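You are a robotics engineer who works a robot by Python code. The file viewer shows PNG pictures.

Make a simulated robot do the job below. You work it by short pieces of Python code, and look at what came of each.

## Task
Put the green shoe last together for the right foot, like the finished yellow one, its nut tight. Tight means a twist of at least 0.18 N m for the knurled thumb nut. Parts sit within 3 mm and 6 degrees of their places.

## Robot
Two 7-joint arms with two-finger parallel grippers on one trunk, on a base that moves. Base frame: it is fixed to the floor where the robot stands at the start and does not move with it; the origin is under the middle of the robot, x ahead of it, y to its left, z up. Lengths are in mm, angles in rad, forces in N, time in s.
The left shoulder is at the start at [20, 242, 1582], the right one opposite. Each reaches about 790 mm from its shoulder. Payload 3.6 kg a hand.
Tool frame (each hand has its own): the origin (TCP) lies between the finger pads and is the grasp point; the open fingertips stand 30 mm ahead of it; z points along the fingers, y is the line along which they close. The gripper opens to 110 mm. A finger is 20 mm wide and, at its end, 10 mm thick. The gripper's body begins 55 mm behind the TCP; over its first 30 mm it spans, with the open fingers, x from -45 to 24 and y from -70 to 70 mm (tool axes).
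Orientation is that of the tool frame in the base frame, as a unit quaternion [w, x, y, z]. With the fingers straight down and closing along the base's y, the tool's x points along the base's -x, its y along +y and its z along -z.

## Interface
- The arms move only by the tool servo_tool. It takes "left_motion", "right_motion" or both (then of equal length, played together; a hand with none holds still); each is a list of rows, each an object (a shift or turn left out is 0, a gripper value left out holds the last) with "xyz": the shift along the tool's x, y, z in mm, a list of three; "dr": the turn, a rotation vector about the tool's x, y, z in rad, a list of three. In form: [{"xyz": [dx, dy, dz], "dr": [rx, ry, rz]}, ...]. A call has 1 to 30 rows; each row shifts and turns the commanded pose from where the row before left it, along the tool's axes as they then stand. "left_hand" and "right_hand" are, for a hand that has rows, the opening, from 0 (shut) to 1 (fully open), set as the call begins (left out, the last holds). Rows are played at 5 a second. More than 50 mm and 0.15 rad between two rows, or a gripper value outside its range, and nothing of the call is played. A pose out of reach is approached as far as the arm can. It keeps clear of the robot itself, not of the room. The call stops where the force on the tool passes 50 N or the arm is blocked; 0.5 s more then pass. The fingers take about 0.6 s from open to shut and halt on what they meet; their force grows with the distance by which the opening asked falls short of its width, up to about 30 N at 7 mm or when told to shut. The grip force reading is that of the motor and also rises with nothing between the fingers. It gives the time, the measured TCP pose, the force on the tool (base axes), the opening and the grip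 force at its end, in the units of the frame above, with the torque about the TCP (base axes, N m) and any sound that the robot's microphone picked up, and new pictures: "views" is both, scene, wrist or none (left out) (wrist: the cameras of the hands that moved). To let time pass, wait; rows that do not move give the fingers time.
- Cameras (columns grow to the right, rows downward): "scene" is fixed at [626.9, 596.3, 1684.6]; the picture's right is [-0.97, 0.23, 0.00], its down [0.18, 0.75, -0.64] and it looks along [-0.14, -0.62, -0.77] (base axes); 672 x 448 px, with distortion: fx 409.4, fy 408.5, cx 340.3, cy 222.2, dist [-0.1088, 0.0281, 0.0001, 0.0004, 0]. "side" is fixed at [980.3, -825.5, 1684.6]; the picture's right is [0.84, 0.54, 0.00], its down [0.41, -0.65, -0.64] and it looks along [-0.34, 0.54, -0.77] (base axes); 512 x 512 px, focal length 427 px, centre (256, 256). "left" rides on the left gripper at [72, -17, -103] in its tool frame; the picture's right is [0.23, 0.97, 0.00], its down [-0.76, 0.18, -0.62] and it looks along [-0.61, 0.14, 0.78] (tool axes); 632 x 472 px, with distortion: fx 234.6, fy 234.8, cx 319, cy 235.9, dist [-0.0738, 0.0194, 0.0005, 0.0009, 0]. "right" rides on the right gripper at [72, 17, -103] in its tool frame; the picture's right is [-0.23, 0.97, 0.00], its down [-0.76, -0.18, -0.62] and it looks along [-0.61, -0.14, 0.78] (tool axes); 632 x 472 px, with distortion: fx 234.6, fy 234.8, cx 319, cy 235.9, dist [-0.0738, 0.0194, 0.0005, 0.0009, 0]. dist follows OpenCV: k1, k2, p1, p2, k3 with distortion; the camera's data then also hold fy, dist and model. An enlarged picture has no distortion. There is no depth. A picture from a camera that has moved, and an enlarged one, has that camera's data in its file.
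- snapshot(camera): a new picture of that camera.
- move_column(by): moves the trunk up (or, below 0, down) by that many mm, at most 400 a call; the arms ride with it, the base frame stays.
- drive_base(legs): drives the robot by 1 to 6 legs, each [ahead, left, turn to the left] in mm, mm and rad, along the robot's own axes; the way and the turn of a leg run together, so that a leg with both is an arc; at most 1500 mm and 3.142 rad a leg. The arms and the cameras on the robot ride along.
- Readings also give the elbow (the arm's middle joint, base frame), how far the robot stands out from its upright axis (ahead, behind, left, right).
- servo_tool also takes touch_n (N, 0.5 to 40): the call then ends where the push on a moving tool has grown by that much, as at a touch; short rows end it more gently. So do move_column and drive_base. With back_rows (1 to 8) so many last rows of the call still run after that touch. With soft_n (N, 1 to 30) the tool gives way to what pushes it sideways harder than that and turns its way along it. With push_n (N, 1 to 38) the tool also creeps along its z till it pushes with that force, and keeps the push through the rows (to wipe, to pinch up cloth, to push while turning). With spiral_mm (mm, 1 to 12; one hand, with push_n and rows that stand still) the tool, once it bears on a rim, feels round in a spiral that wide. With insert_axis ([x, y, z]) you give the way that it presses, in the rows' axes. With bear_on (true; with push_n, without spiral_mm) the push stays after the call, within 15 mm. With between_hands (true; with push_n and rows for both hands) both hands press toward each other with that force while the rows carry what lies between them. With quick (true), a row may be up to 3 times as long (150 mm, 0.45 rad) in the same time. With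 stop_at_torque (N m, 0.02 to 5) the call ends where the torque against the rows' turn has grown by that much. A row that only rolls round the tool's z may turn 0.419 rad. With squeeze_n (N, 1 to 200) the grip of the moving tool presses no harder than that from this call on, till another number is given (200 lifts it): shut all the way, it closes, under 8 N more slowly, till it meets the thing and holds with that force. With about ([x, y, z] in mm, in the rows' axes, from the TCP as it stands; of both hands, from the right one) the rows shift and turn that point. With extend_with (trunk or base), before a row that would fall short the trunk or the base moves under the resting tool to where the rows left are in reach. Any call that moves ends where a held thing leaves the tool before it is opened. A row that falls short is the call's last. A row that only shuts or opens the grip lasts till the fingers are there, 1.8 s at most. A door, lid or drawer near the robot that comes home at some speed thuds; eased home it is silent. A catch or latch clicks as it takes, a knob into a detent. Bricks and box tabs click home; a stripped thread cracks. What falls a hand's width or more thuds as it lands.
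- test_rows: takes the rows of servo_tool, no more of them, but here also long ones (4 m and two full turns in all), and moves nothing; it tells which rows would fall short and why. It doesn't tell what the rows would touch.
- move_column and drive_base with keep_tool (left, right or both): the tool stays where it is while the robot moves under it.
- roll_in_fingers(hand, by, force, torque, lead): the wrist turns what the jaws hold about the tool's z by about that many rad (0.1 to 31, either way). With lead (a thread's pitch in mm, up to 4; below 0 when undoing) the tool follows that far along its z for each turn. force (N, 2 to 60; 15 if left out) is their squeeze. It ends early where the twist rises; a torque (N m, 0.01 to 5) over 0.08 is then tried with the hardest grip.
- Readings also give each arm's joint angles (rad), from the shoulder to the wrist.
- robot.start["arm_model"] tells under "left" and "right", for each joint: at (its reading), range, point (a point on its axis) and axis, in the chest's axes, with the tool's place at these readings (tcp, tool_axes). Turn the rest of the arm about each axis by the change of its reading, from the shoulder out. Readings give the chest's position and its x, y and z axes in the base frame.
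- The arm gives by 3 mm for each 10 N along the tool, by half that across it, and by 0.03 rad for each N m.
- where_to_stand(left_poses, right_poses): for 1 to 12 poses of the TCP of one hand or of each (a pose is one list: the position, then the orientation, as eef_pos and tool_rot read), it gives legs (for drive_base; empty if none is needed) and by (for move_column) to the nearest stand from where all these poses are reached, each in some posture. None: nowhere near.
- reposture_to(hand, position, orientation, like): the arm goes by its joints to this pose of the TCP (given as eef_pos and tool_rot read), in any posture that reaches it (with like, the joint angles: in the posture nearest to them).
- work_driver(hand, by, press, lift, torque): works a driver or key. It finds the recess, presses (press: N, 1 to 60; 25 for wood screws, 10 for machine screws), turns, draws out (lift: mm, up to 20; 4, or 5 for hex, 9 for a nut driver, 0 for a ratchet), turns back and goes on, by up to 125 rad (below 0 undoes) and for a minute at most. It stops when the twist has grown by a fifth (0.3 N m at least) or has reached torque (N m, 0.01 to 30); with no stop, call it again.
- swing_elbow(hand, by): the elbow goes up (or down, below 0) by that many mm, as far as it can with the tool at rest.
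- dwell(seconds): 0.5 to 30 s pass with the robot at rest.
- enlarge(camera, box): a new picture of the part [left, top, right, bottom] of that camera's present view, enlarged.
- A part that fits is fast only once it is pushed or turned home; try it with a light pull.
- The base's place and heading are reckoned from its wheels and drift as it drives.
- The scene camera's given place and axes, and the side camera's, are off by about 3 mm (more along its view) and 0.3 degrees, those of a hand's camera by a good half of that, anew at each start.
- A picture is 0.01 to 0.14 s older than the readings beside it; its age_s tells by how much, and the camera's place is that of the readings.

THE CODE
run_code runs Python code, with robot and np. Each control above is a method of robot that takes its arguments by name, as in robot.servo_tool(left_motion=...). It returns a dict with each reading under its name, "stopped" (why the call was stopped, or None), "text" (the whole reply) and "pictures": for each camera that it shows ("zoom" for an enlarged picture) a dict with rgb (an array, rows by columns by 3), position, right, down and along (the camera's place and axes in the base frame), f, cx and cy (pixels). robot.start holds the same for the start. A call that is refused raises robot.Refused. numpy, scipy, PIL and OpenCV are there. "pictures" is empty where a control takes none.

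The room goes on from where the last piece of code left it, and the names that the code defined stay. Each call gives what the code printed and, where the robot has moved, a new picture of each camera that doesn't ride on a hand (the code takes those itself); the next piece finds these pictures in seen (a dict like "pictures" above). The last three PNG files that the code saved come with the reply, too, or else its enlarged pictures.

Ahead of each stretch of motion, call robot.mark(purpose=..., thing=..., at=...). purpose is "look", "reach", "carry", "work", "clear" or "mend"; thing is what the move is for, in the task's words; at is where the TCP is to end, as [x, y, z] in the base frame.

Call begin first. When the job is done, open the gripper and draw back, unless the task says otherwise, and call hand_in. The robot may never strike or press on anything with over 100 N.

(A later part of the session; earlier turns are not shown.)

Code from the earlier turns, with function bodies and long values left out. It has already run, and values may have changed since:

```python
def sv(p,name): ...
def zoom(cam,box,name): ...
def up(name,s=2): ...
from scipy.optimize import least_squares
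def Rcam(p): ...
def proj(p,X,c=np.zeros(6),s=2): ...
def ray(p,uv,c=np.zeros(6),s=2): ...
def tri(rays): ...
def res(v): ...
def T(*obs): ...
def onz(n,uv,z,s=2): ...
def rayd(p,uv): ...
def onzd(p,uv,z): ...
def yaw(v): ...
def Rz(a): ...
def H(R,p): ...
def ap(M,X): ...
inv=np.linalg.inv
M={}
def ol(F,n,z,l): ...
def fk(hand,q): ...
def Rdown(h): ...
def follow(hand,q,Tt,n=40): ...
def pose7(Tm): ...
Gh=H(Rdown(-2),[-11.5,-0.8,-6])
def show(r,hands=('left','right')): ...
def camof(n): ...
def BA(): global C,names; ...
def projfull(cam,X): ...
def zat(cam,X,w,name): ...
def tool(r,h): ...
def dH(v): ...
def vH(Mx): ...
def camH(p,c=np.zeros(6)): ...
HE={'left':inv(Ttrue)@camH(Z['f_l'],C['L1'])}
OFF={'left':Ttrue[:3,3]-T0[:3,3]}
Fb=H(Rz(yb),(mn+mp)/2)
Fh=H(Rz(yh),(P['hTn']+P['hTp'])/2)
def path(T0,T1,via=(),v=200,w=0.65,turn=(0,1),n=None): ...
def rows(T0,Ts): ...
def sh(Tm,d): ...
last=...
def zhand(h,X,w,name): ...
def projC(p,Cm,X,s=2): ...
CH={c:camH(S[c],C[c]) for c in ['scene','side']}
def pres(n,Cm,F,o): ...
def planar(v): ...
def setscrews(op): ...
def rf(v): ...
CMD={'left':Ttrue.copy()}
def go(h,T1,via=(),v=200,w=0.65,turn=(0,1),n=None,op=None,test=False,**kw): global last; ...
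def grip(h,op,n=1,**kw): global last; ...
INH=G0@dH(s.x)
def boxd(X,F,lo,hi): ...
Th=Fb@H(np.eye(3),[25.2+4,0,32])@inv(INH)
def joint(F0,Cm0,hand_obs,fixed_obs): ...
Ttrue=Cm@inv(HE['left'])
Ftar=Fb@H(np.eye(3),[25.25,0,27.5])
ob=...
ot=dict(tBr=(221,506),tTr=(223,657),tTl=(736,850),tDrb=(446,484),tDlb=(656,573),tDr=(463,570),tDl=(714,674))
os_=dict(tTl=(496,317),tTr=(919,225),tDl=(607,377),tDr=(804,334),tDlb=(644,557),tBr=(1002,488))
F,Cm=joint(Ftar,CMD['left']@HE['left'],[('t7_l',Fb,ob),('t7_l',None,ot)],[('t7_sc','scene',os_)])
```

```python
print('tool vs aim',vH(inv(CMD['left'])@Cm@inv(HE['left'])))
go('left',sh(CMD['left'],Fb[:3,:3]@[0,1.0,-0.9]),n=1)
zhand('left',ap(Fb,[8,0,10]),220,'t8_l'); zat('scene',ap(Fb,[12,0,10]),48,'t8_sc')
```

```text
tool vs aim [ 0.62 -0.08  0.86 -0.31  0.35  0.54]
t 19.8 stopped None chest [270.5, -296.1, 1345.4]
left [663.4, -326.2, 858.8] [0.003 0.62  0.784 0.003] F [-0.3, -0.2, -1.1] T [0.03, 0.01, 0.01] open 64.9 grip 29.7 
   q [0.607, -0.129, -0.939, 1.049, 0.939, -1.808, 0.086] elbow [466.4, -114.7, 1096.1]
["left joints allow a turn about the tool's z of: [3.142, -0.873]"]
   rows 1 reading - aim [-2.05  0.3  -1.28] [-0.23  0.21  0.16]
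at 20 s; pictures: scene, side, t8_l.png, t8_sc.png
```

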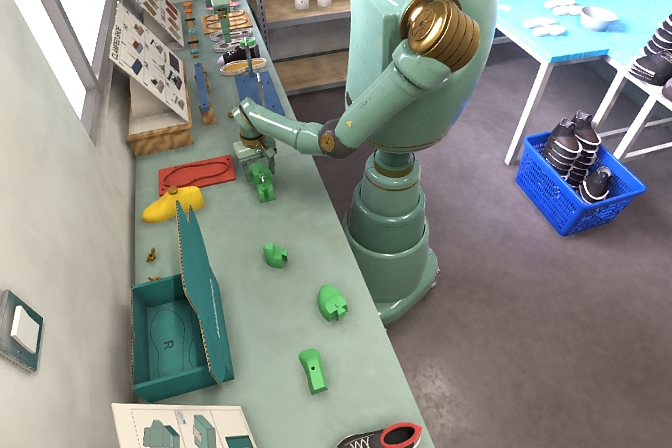

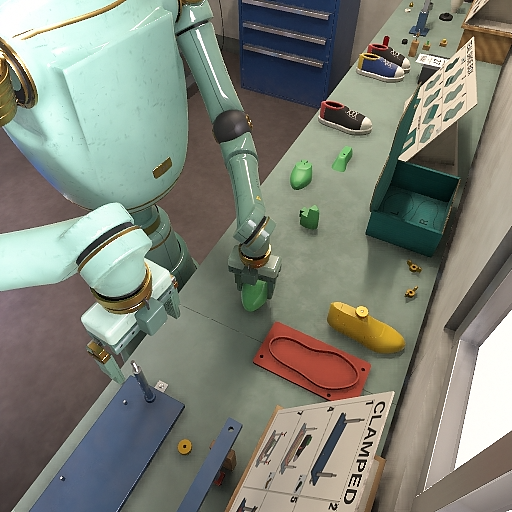

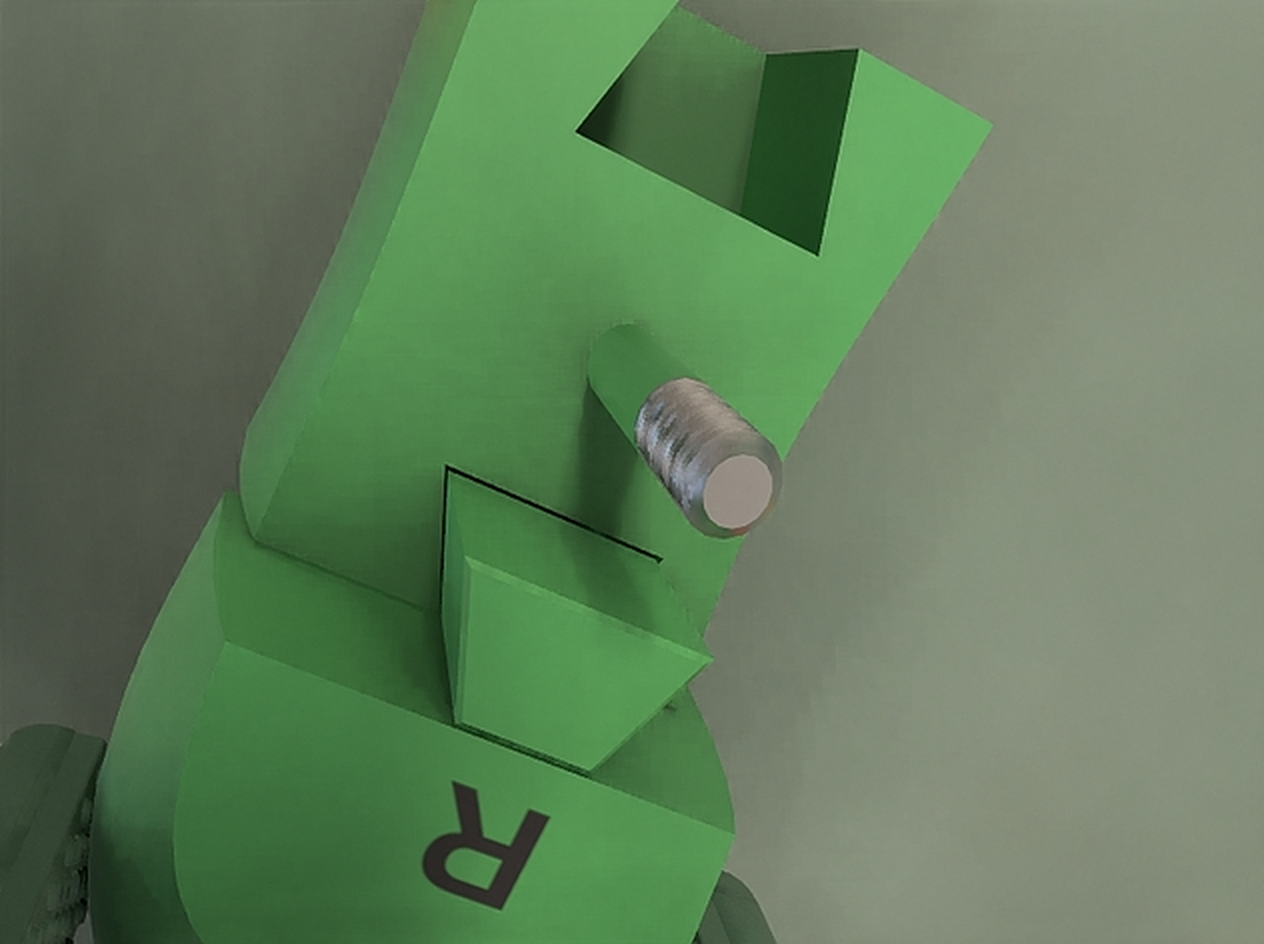

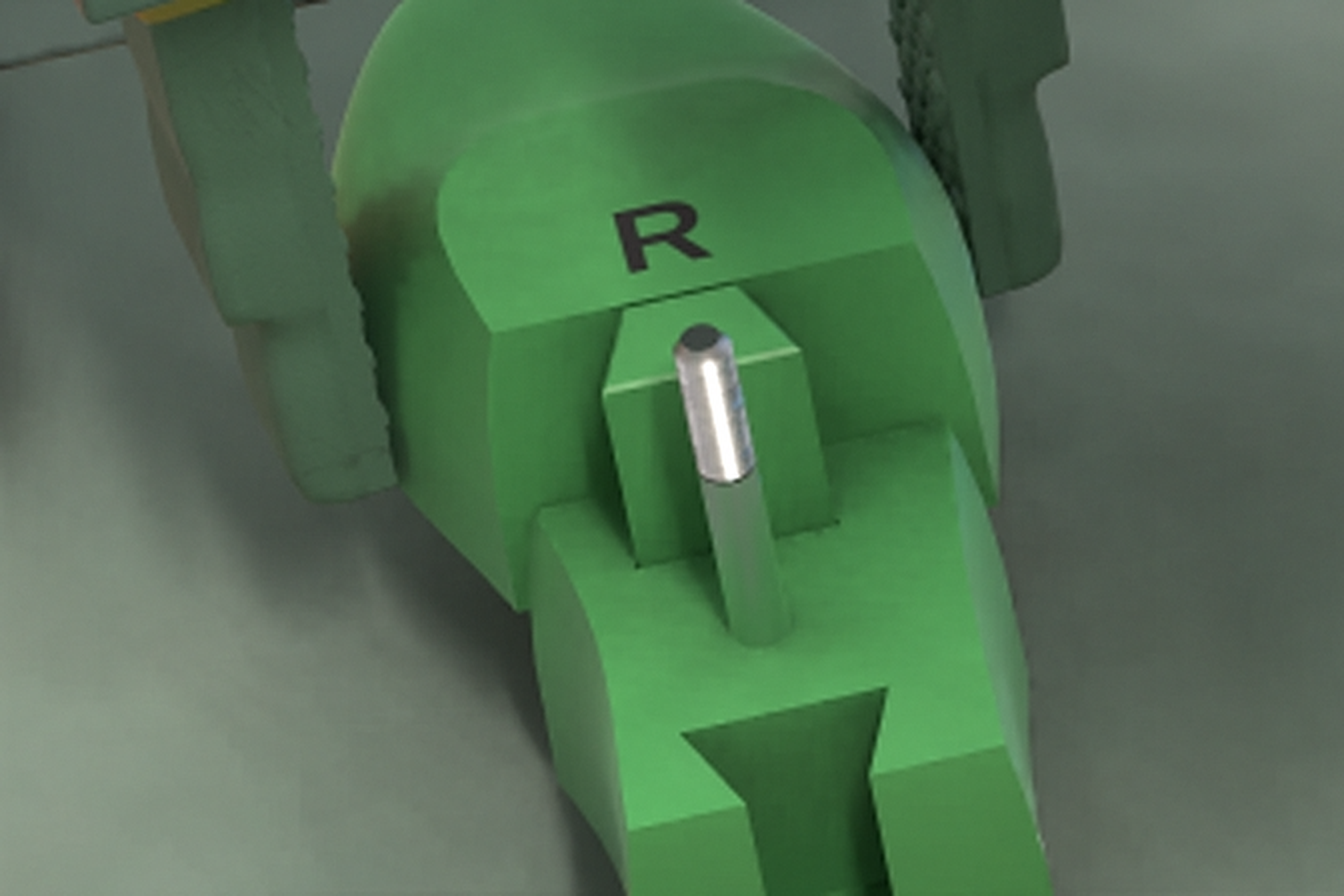

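```python
T1=sh(CMD['left'],[0,0,-27.5])
robot.mark(purpose='work',thing='right toe part of the green shoe last',at=T1[:3,3].tolist())
go('left',T1,n=10,touch_n=7)
zhand('left',ap(Fb,[12,0,0]),260,'t9_l'); zat('scene',ap(Fb,[12,0,-5]),54,'t9_sc')
```

```text
t 22.0 stopped None chest [270.1, -296.0, 1345.5]
left [664.0, -325.9, 832.6] [0.002 0.62  0.784 0.001] F [-2.6, 0.6, 5.3] T [0.08, 0.08, -0.02] open 64.9 grip 30.1 
   q [0.62, -0.154, -0.965, 0.92, 0.892, -1.67, 0.009] elbow [469.1, -125.4, 1100.5]
["left joints allow a turn about the tool's z of: [3.142, -0.873]"]
   rows 10 reading - aim [-1.45  0.6   0.02] [0.02 0.15 0.16]
at 22 s; pictures: scene, side, t9_l.png, t9_sc.png
```

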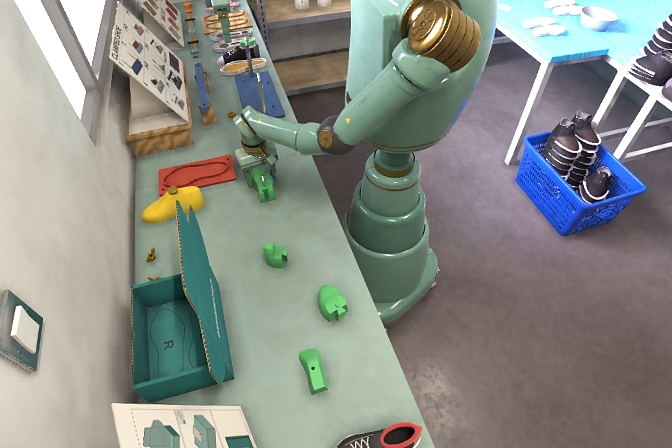

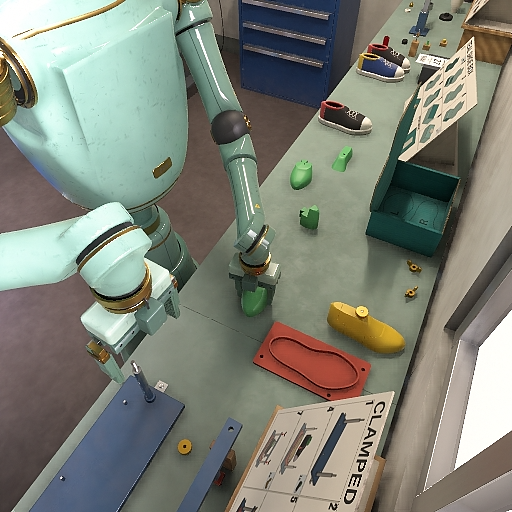

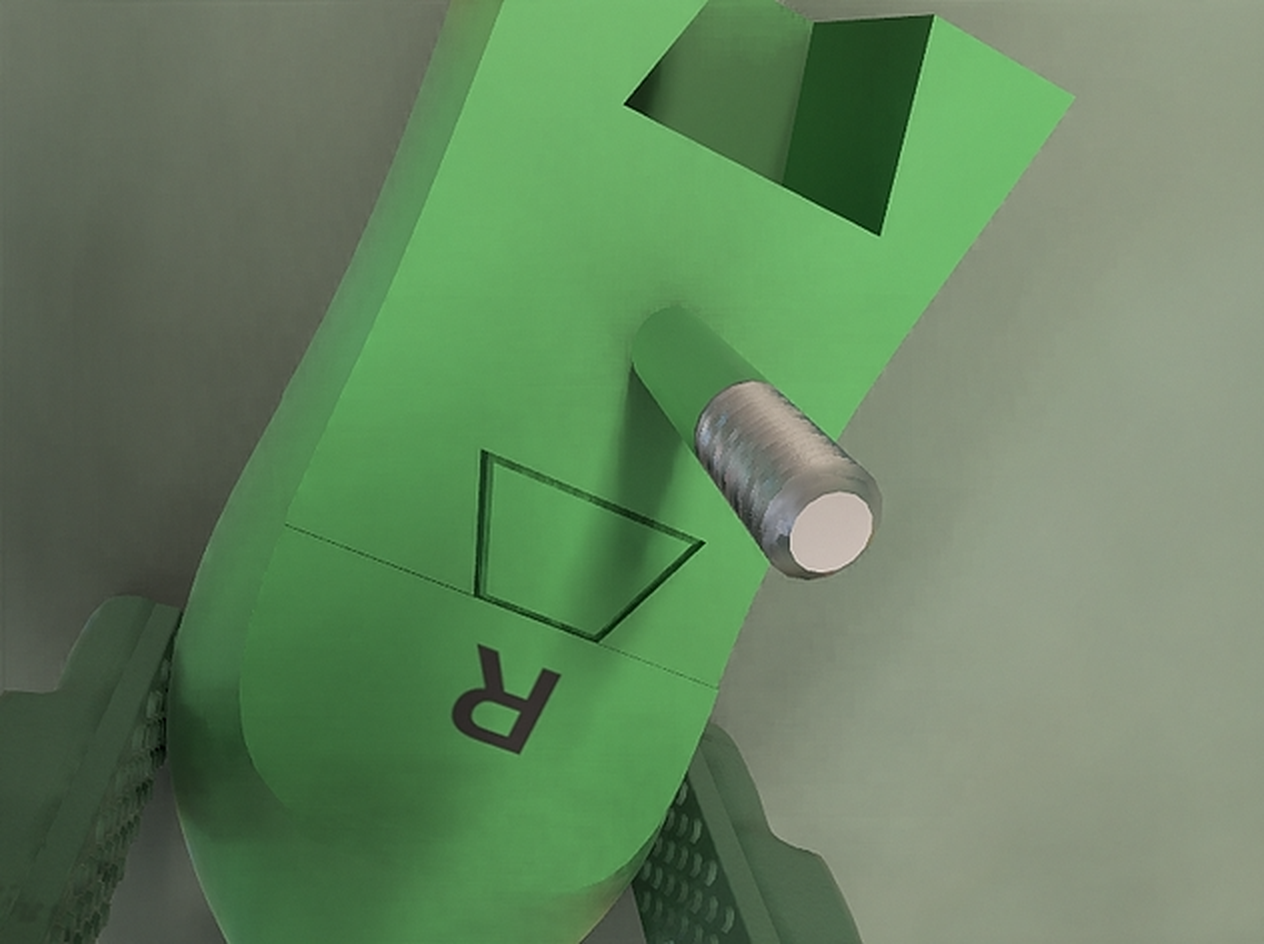

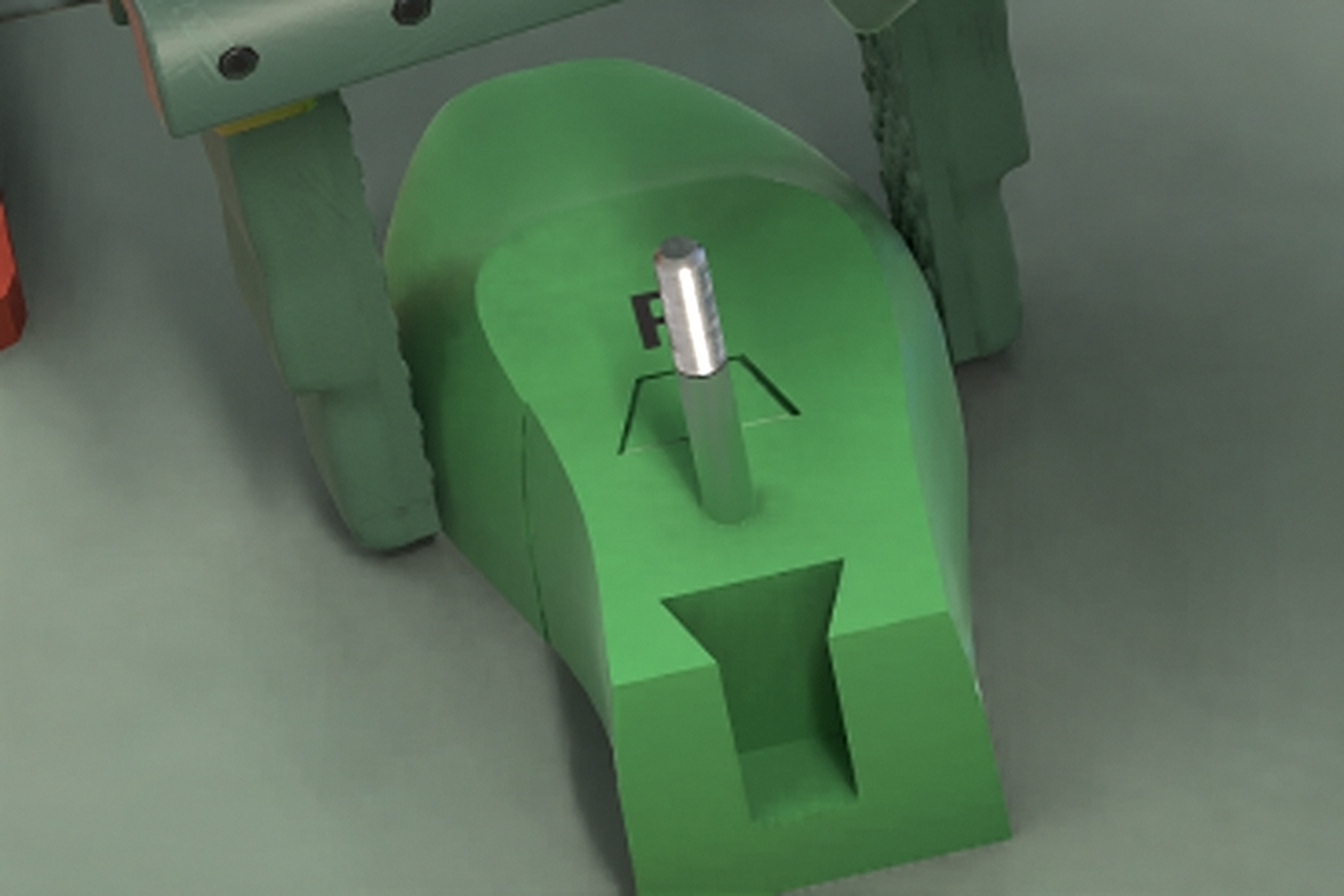

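```python
robot.mark(purpose='clear',thing='right toe part of the green shoe last',at=CMD['left'][:3,3].tolist())
grip('left',78)
Tg=Fh@Gh; Ta=sh(Tg,[0,0,76]); p0=CMD['left'][:3,3]; p1=Ta[:3,3]
robot.mark(purpose='reach',thing='heel part of the green shoe last',at=Tg[:3,3].tolist())
via=[p0+[0,0,55],p0+[0,5,105],p1+[0,-50,25]]
for x in path(CMD['left'],Ta,via,turn=(.2,.95)): print(x[:3,3],round(yaw(x[:3,0])))
go('left',Ta,via,turn=(.2,.95))
zhand('left',ap(Fh,[-10,0,-5]),150,'h2_l'); zat('scene',ap(Fh,[-10,0,5]),72,'h2_sc'); zat('side',ap(Fb,[15,0,0]),56,'m2_si')
```

```text
t 23.6 stopped None chest [270.4, -296.2, 1345.4]
left [664.0, -326.2, 833.1] [0.004 0.621 0.784 0.003] F [-0.2, -0.3, 0.1] T [-0.02, -0.01, 0.01] open 77.8 grip 0.0 
   q [0.618, -0.152, -0.967, 0.927, 0.89, -1.674, 0.014] elbow [472.1, -124.3, 1099.3]
["left joints allow a turn about the tool's z of: [3.142, -0.873]"]
[ 662.25 -327.67  848.97] 103
[ 662.25 -327.27  876.6 ] 103
[ 662.25 -325.46  913.39] 103
[ 660.84 -297.91  933.21] 109
[ 659.   -264.13  937.7 ] 115
[ 657.41 -235.17  939.02] 122
[ 655.94 -208.43  939.18] 129
[ 654.52 -182.51  938.69] 136
[ 653.15 -156.41  937.58] 143
[ 651.82 -129.03  935.6 ] 150
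[650.48 -98.62 932.08] 157
[649.23 -63.18 925.36] 163
[648.65 -36.8  917.24] 166
[648.57 -25.   912.05] 166
t 26.9 stopped None chest [270.3, -296.1, 1345.4]
left [649.4, -24.9, 907.8] [0.001 0.125 0.992 0.002] F [-0.1, 0.1, 0.9] T [0.0, 0.0, -0.02] open 77.8 grip 0.2 
   q [0.225, 0.328, -0.234, 1.712, 1.183, -2.267, 0.836] elbow [369.5, 40.1, 1058.5]
["left joints allow a turn about the tool's z of: [4.014, -1.92]"]
   rows 14 reading - aim [-2.37 -1.1  -0.75] [-0.24 -0.09  0.07]
at 27 s; pictures: scene, side, h2_l.png, h2_sc.png, m2_si.png
```

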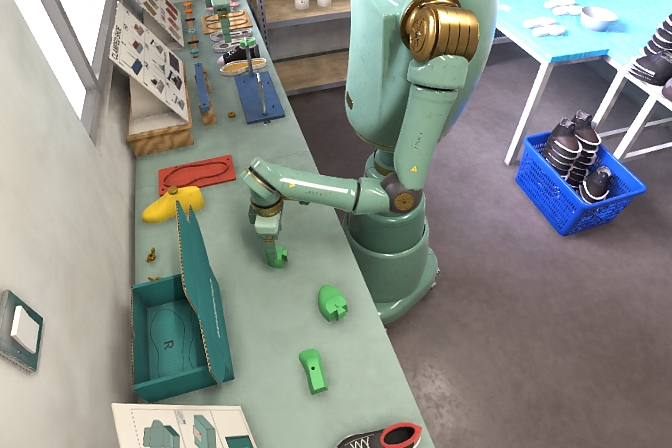

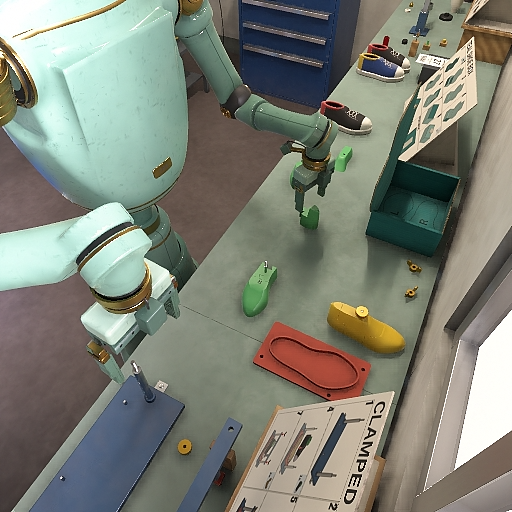

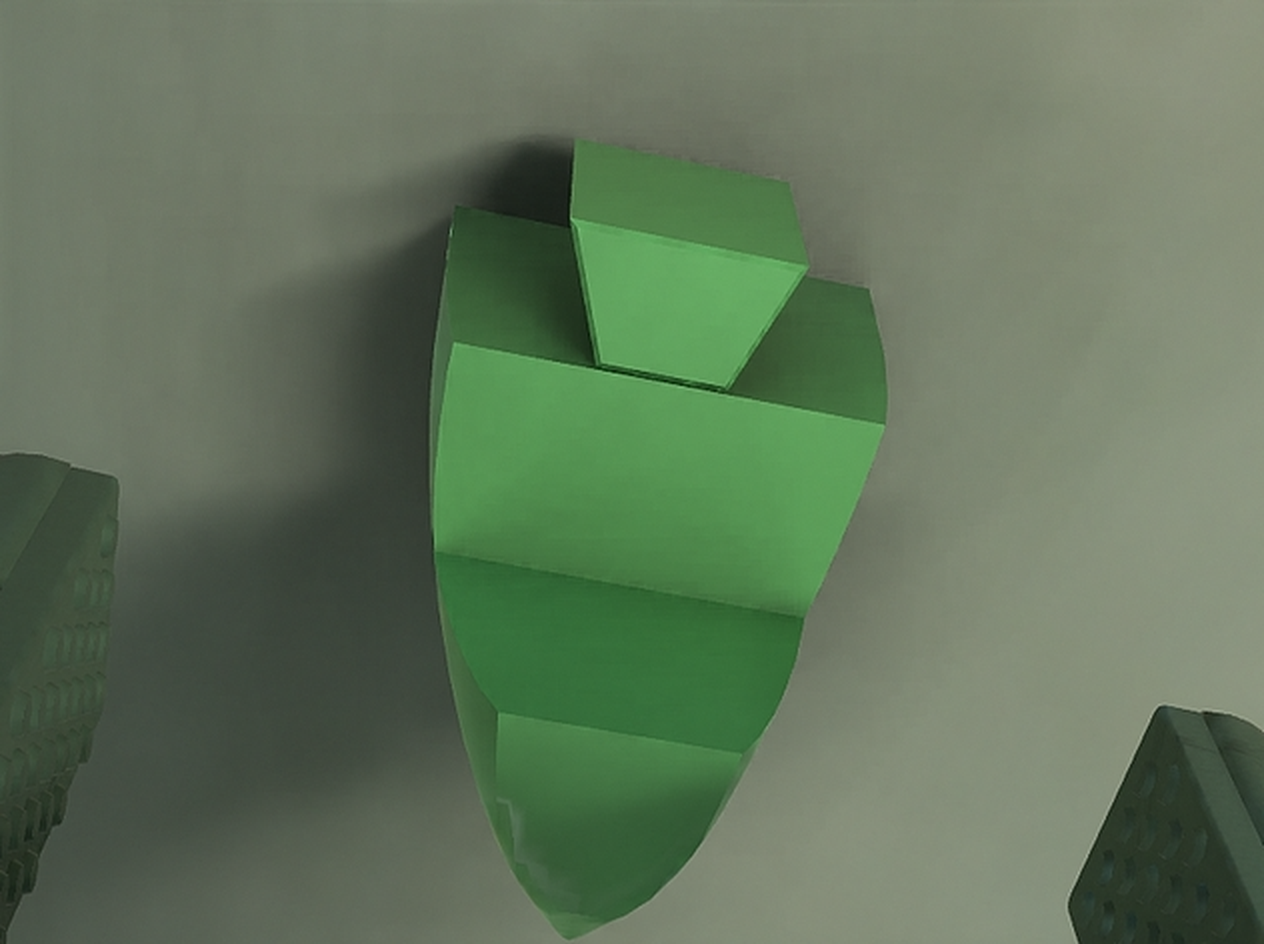

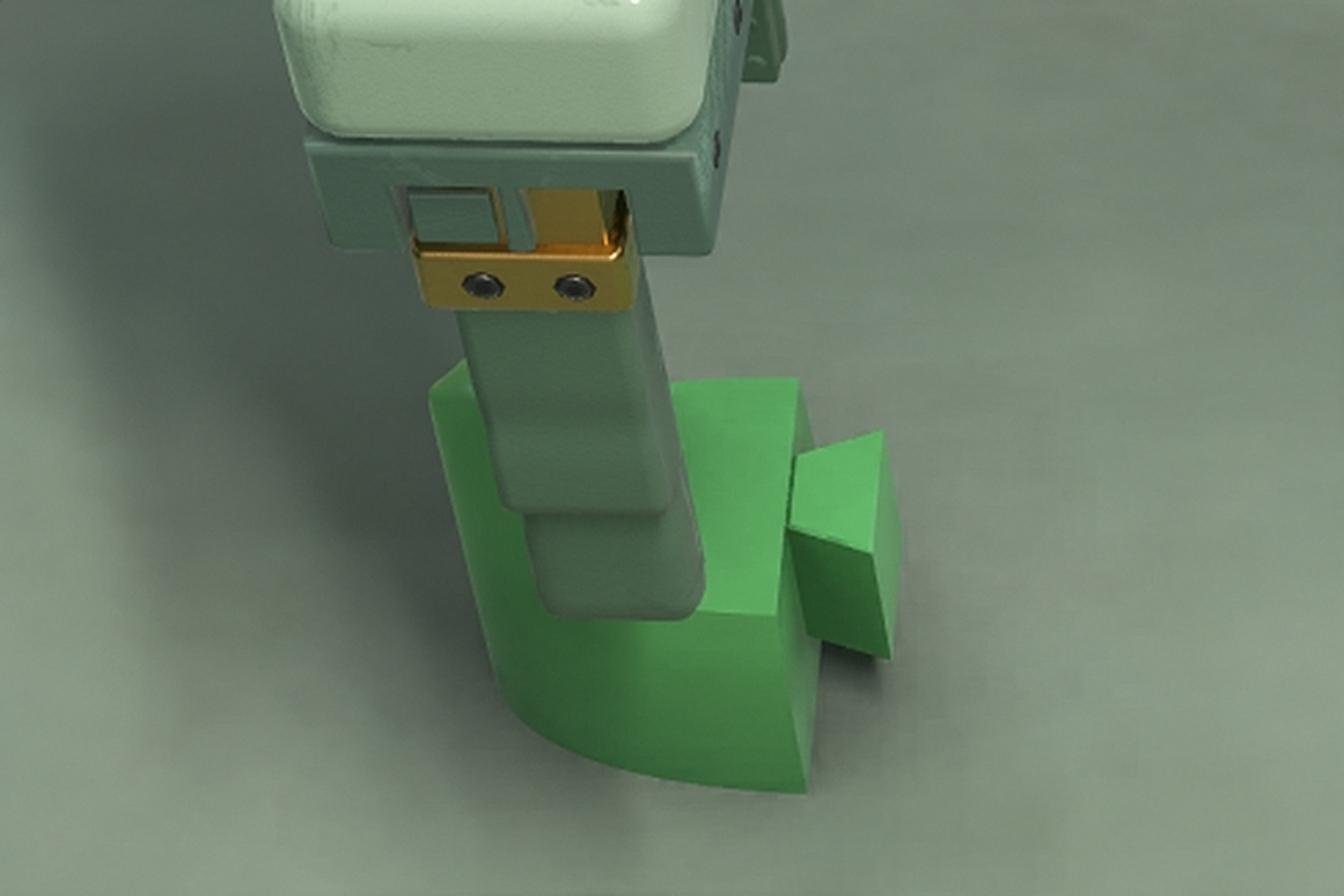

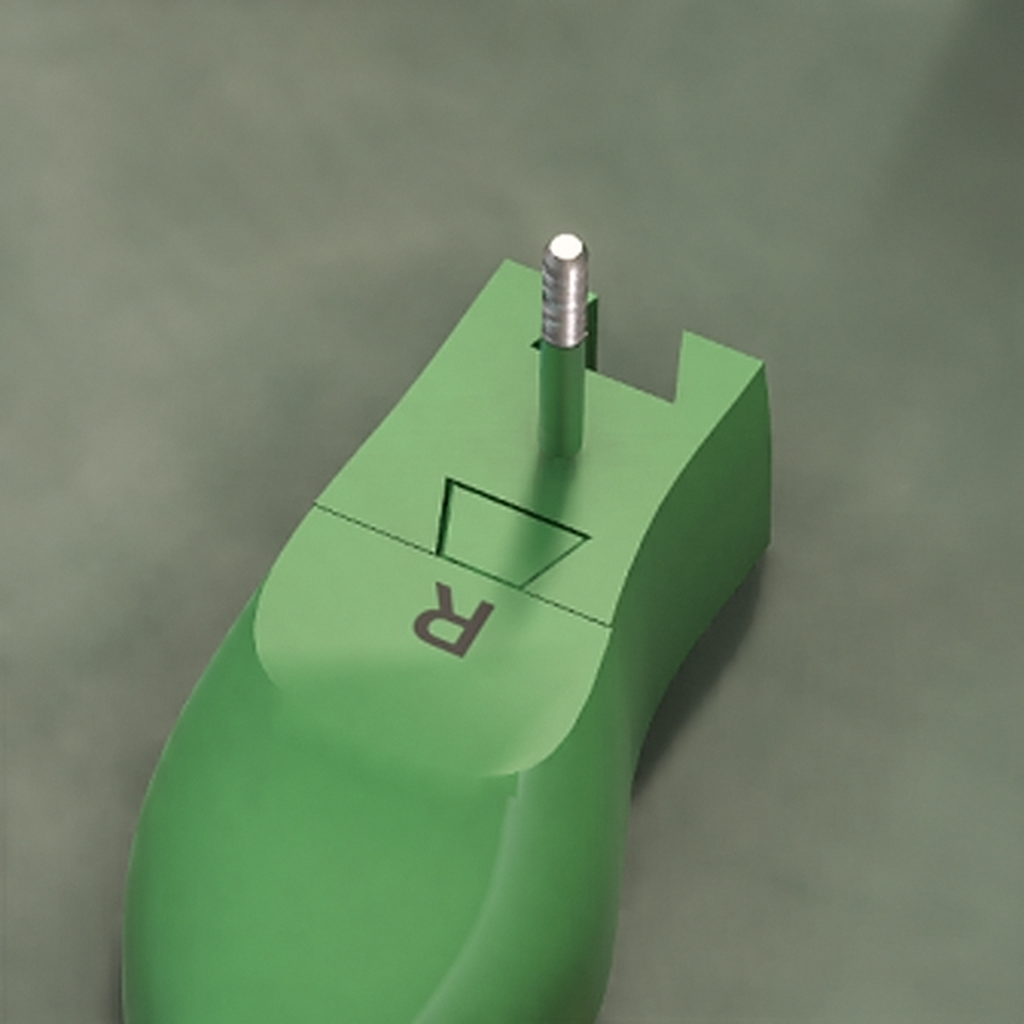

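```python
o=dict(Tpa=(506,259),Mpa=(599,297),Ipa=(530,346),Ipb=(674,403),Mpb=(685,330),Tpb=(765,363),Tnb=(611,626),Inb=(591,537),Ina=(447,478),Tna=(315,503),stud=(566,246))
s=least_squares(lambda v:pres('m2_si',CH['side'],Fb@planar(v),o),[0,0,0]); print('block',s.x,s.fun.round(1)); Fb=Fb@planar(s.x)
e=pres('h2_sc',CH['scene'],Fh,dict(hTn=(798,378),hTp=(776,614),hDn=(883,429),hDp=(873,552),hDpb=(892,660),hBp=(807,794))); print('heel check',e)
o2=dict(hBn=(455,206),hBp=(869,289),hDnb=(575,139),hDpb=(789,183),hDn=(571,218),hDp=(810,266),hTn=(453,343),hTp=(885,425),hSn=(436,551),hSp=(804,618),hUn=(498,711),hUp=(744,753))
setscrews(77.8)
s=least_squares(lambda v:np.r_[pres('h2_l',CMD['left']@dH(v)@HE['left'],Fh,o2),pres('h2_sc',CH['scene'],CMD['left']@dH(v),dict(s1=(483,285),s2=(575,287)))],np.zeros(6)); print(s.fun.round(1),vH(dH(s.x)))
assert np.abs(e).max()<6 and np.abs(s.x[:3]).max()<4
CMD['left']=CMD['left']@dH(s.x); OFF['left']=np.array([-2.0,-1.0,3.5])
Tg=Fh@Gh; Tg[2,3]=836
go('left',Tg,via=[Tg[:3,3]+[0,0,40]],v=130,op=62)
zhand('left',ap(Fh,[-5,0,-10]),240,'h3_l')
```

```text
block [ 0.3  -0.52  0.02] [-0.   0.2 -0.3 -0.7  0.9  0.1  0.4  1.  -1.1  0.4 -0.3 -0.3 -0.4 -0.4  1.  -0.2 -0.  -0.6 -0.8  0.1  0.8  0.5]
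heel check [ 0.54  0.41 -0.36  0.64  0.27 -0.48 -0.66  1.28 -0.54 -0.49 -0.62 -0.93]
[ 0.7  1.1 -1.   1.1  1.  -0.4 -0.6 -0.1 -0.5 -1.1 -1.6 -0.7  0.6 -1.2  0.2  0.4 -1.2  0.1  1.8 -0.9  1.   1.  -0.6  0.5  0.6  0.2 -0.  -0.1] [ 0.06 -1.8   0.56 -0.24  0.14  0.31]
t 28.2 stopped None chest [270.3, -296.0, 1345.4]
left [651.0, -20.7, 832.7] [0.001 0.124 0.992 0.002] F [0.6, 0.5, -0.8] T [0.01, 0.01, 0.02] open 61.8 grip 0.0 
   q [0.229, 0.332, -0.316, 1.459, 0.963, -1.871, 0.597] elbow [370.1, 39.5, 1057.6]
["left joints allow a turn about the tool's z of: [3.84, -2.269]"]
   rows 5 reading - aim [0.43 3.3  0.2 ] [-0.24 -0.09 -0.05]
at 28 s; pictures: scene, side, h3_l.png
```

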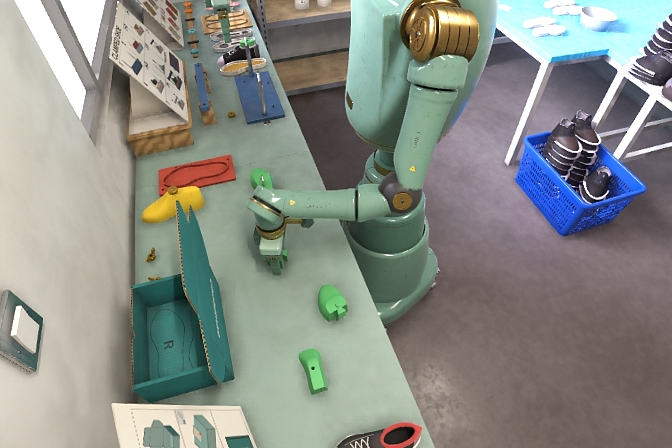

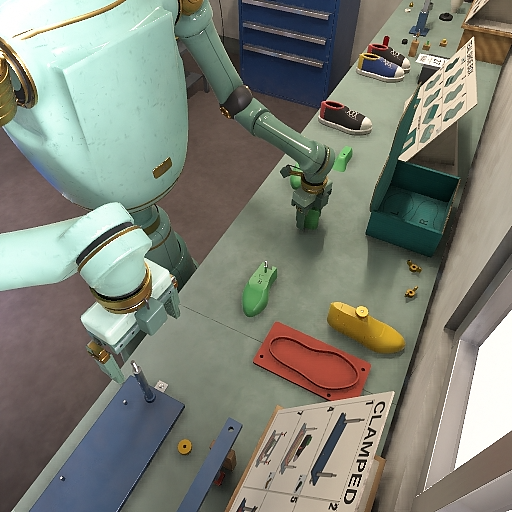

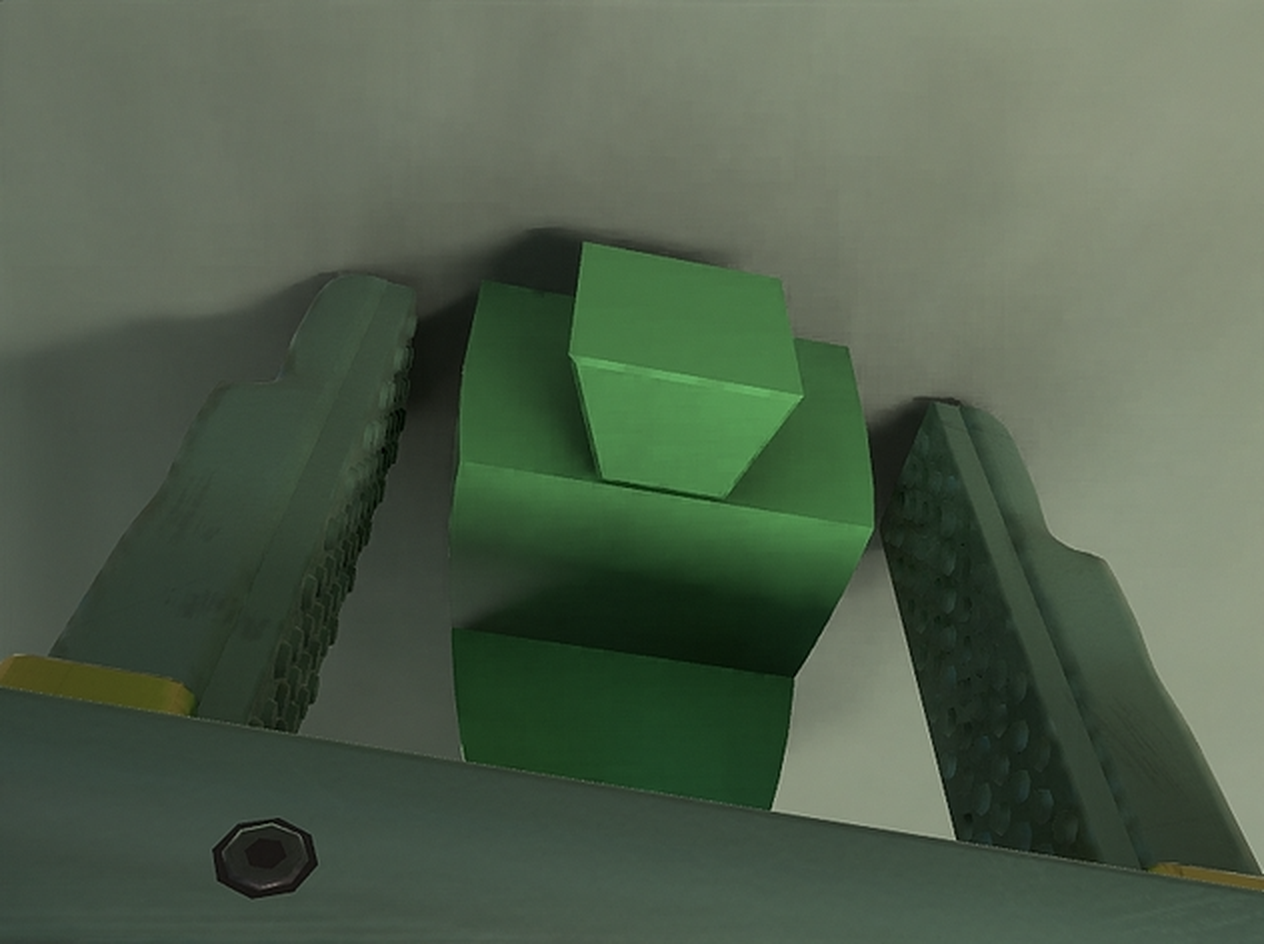

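```python
o2=dict(hBn=(482,279),hBp=(848,347),hDnb=(583,241),hDpb=(781,279),hDn=(569,353),hDp=(804,394),hTn=(459,463),hTp=(873,528),hSn=(453,628),hSp=(794,679))
s=least_squares(lambda v:pres('h3_l',CMD['left']@dH(v)@HE['left'],Fh,o2),np.zeros(6)); print(s.fun.round(1),vH(dH(s.x)))
grip('left',0)
zhand('left',ap(Fh,[-3,0,-8]),170,'h4_l')
```

```text
[ 0.   1.1 -0.3 -0.5  0.7  0.1 -0.8 -0.7  0.2  0.8 -0.9  1.3  0.4 -2.1  0.8  0.8 -1.7  0.1  1.8 -0.9] [-0.63  1.82  0.75 -0.27 -0.08  0.27]
t 29.2 stopped None chest [270.3, -296.1, 1345.4]
left [651.0, -20.7, 833.0] [0.002 0.121 0.993 0.002] F [0.1, -0.1, 1.3] T [0.02, -0.02, -0.02] open 42.7 grip 29.5 
   q [0.227, 0.332, -0.314, 1.463, 0.96, -1.871, 0.606] elbow [370.1, 39.5, 1057.6]
["left joints allow a turn about the tool's z of: [3.84, -2.269]"]
at 29 s; pictures: scene, side, h4_l.png
```

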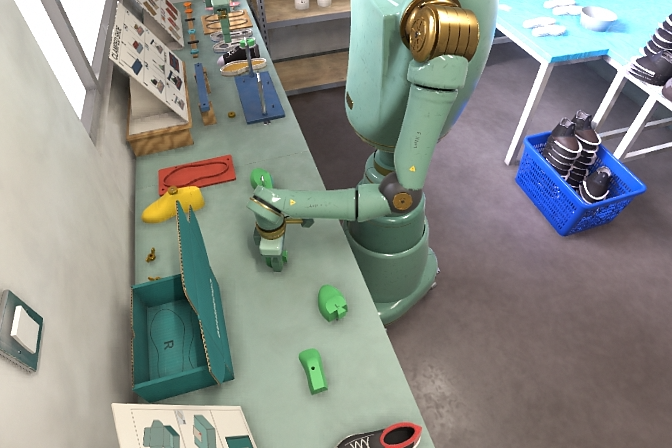

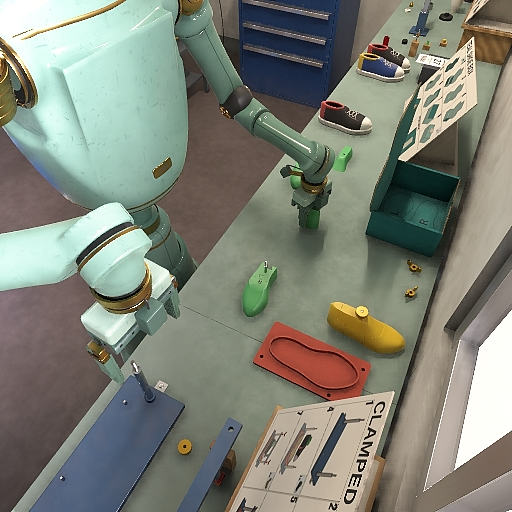

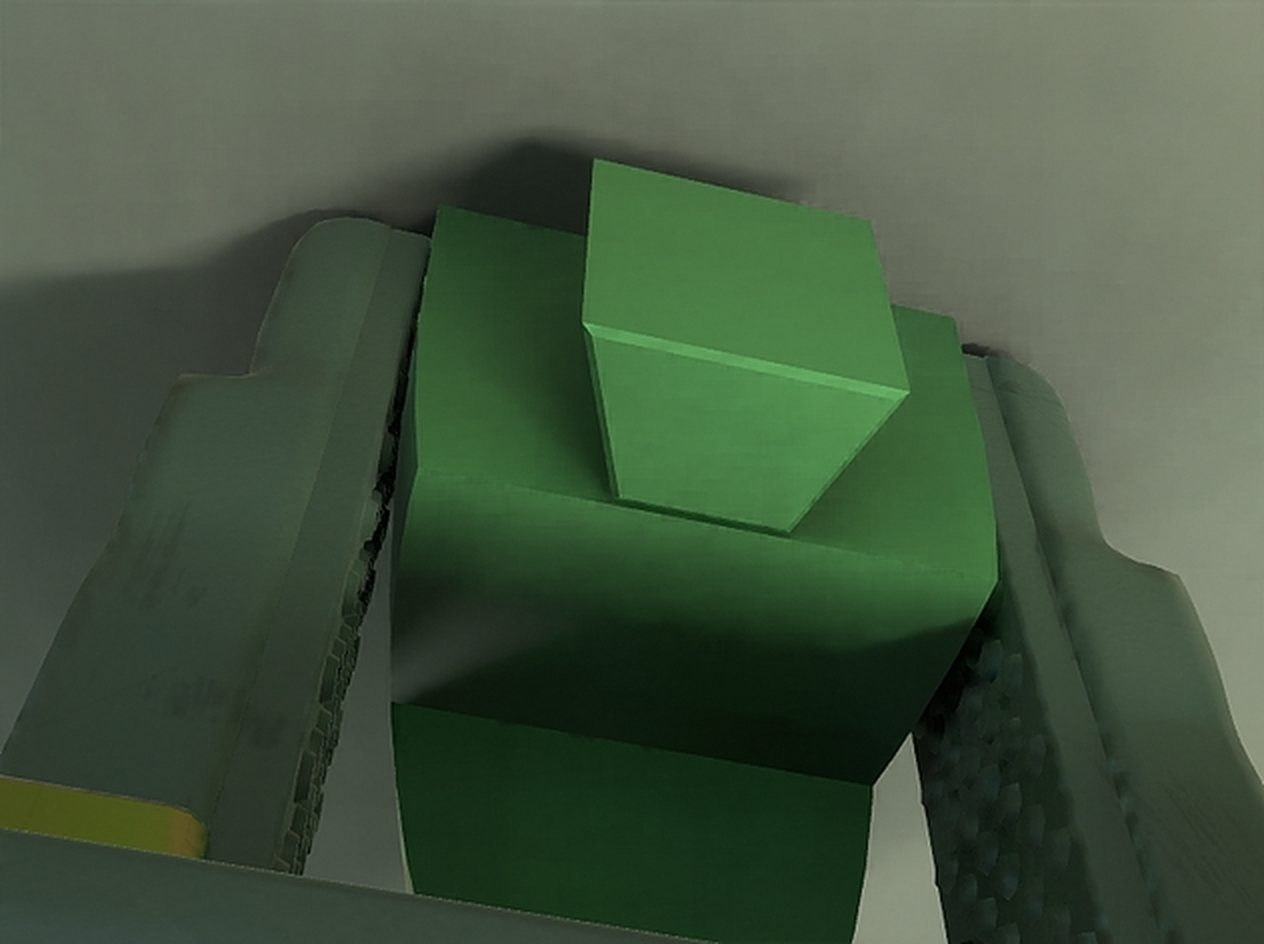

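```python
CMD['left']=CMD['left']@dH(s.x*np.array([.7,.9,.7,.5,.5,.5]))
o2=dict(hBn=(439,205),hBp=(954,318),hDnb=(595,158),hDpb=(871,221),hDn=(583,321),hDp=(911,392),hTn=(416,468),hTp=(998,580),hSn=(392,701),hSp=(873,786))
G0=inv(Gh)
s=least_squares(lambda v:pres('h4_l',HE['left'],G0@dH(v),o2),np.zeros(6)); print(s.fun.round(1),vH(dH(s.x))); INH=G0@dH(s.x)
Th=Fb@H(np.eye(3),[-25.2-4,0,31.5])@inv(INH); p0=CMD['left'][:3,3]; p1=Th[:3,3]
via=[p0+[0,0,45],p1+[-3,40,18]]
go('left',Th,via,turn=(.06,.9),v=150,test=True)
```

```text
[ 0.9 -0.3 -0.6 -0.5  0.1 -0.4 -0.8 -0.4  0.3  0.6 -1.3 -0.7  1.7 -1.3 -0.6  1.2 -1.2  1.   1.6  0.7] [-0.4  -0.86  0.41  0.41 -0.25 -2.05]
TEST 18 every row is in reach
[[ 649.4   -24.72  845.71  165.57]
 [ 649.38  -32.69  860.72  170.19]
 [ 649.35  -45.54  870.57  177.52]
 [ 649.33  -58.    875.81 -175.15]
 [ 649.3   -69.72  878.93 -167.82]
 [ 649.28  -80.86  880.86 -160.49]
 [ 649.25  -91.6   882.04 -153.16]
 [ 649.23 -102.1   882.7  -145.83]
 [ 649.21 -112.49  883.   -138.5 ]
 [ 649.22 -122.9   883.12 -131.18]
 [ 649.25 -133.49  883.06 -123.85]
 [ 649.32 -144.42  882.78 -116.52]
 [ 649.44 -155.93  882.21 -109.19]
 [ 649.63 -168.38  881.22 -101.86]
 [ 649.94 -182.45  879.56  -94.53]
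 [ 650.48 -199.95  876.44  -87.2 ]
 [ 651.4  -219.39  871.02  -84.86]
 [ 652.04 -228.97  867.21  -84.86]]
at 29 s; pictures: scene, side
```

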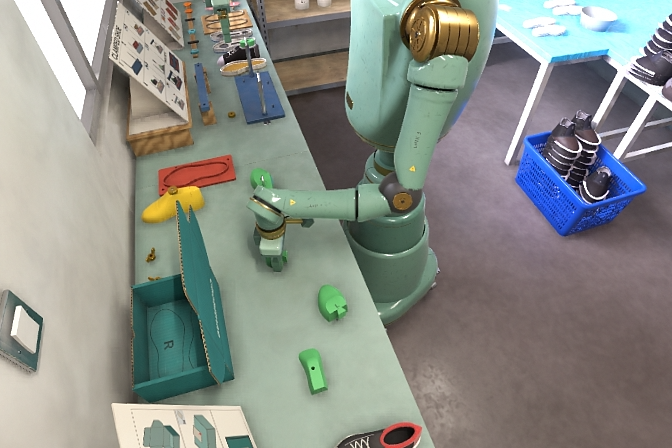

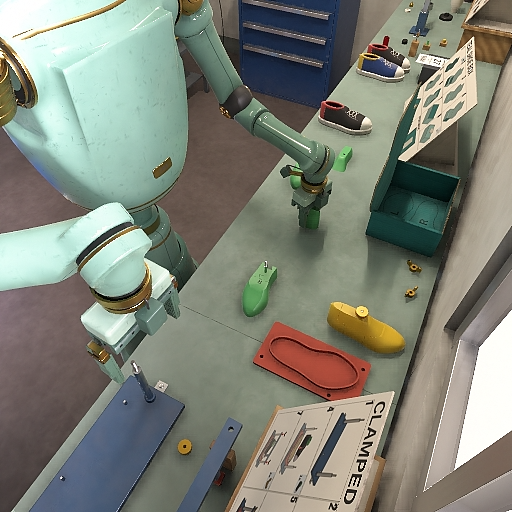

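```python
robot.mark(purpose='carry',thing='heel part of the green shoe last',at=(Fb@H(np.eye(3),[-25.2,0,0])@inv(INH))[:3,3].tolist())
go('left',Th,via,turn=(.06,.92),v=110)
zhand('left',ap(Fb,[-14,0,12]),260,'h5_l'); zat('side',ap(Fb,[-22,0,12]),56,'h5_si'); zat('scene',ap(Fb,[-30,0,15]),72,'h5_sc')
```

```text
t 33.4 stopped None chest [269.5, -297.5, 1346.9]
left [655.3, -224.7, 863.1] [ 0.001  0.738 -0.675 -0.002] F [0.7, 0.5, -1.3] T [0.02, 0.04, 0.02] open 42.7 grip 29.8 
   q [0.302, -0.115, -0.433, 1.386, 0.698, -2.058, 2.794] elbow [392.3, -103.7, 1051.7]
["left joints allow a turn about the tool's z of: [6.283, 0.0]"]
   rows 19 reading - aim [ 1.26  3.27 -0.61] [0.18 0.15 0.04]
at 33 s; pictures: scene, side, h5_l.png, h5_si.png, h5_sc.png
```

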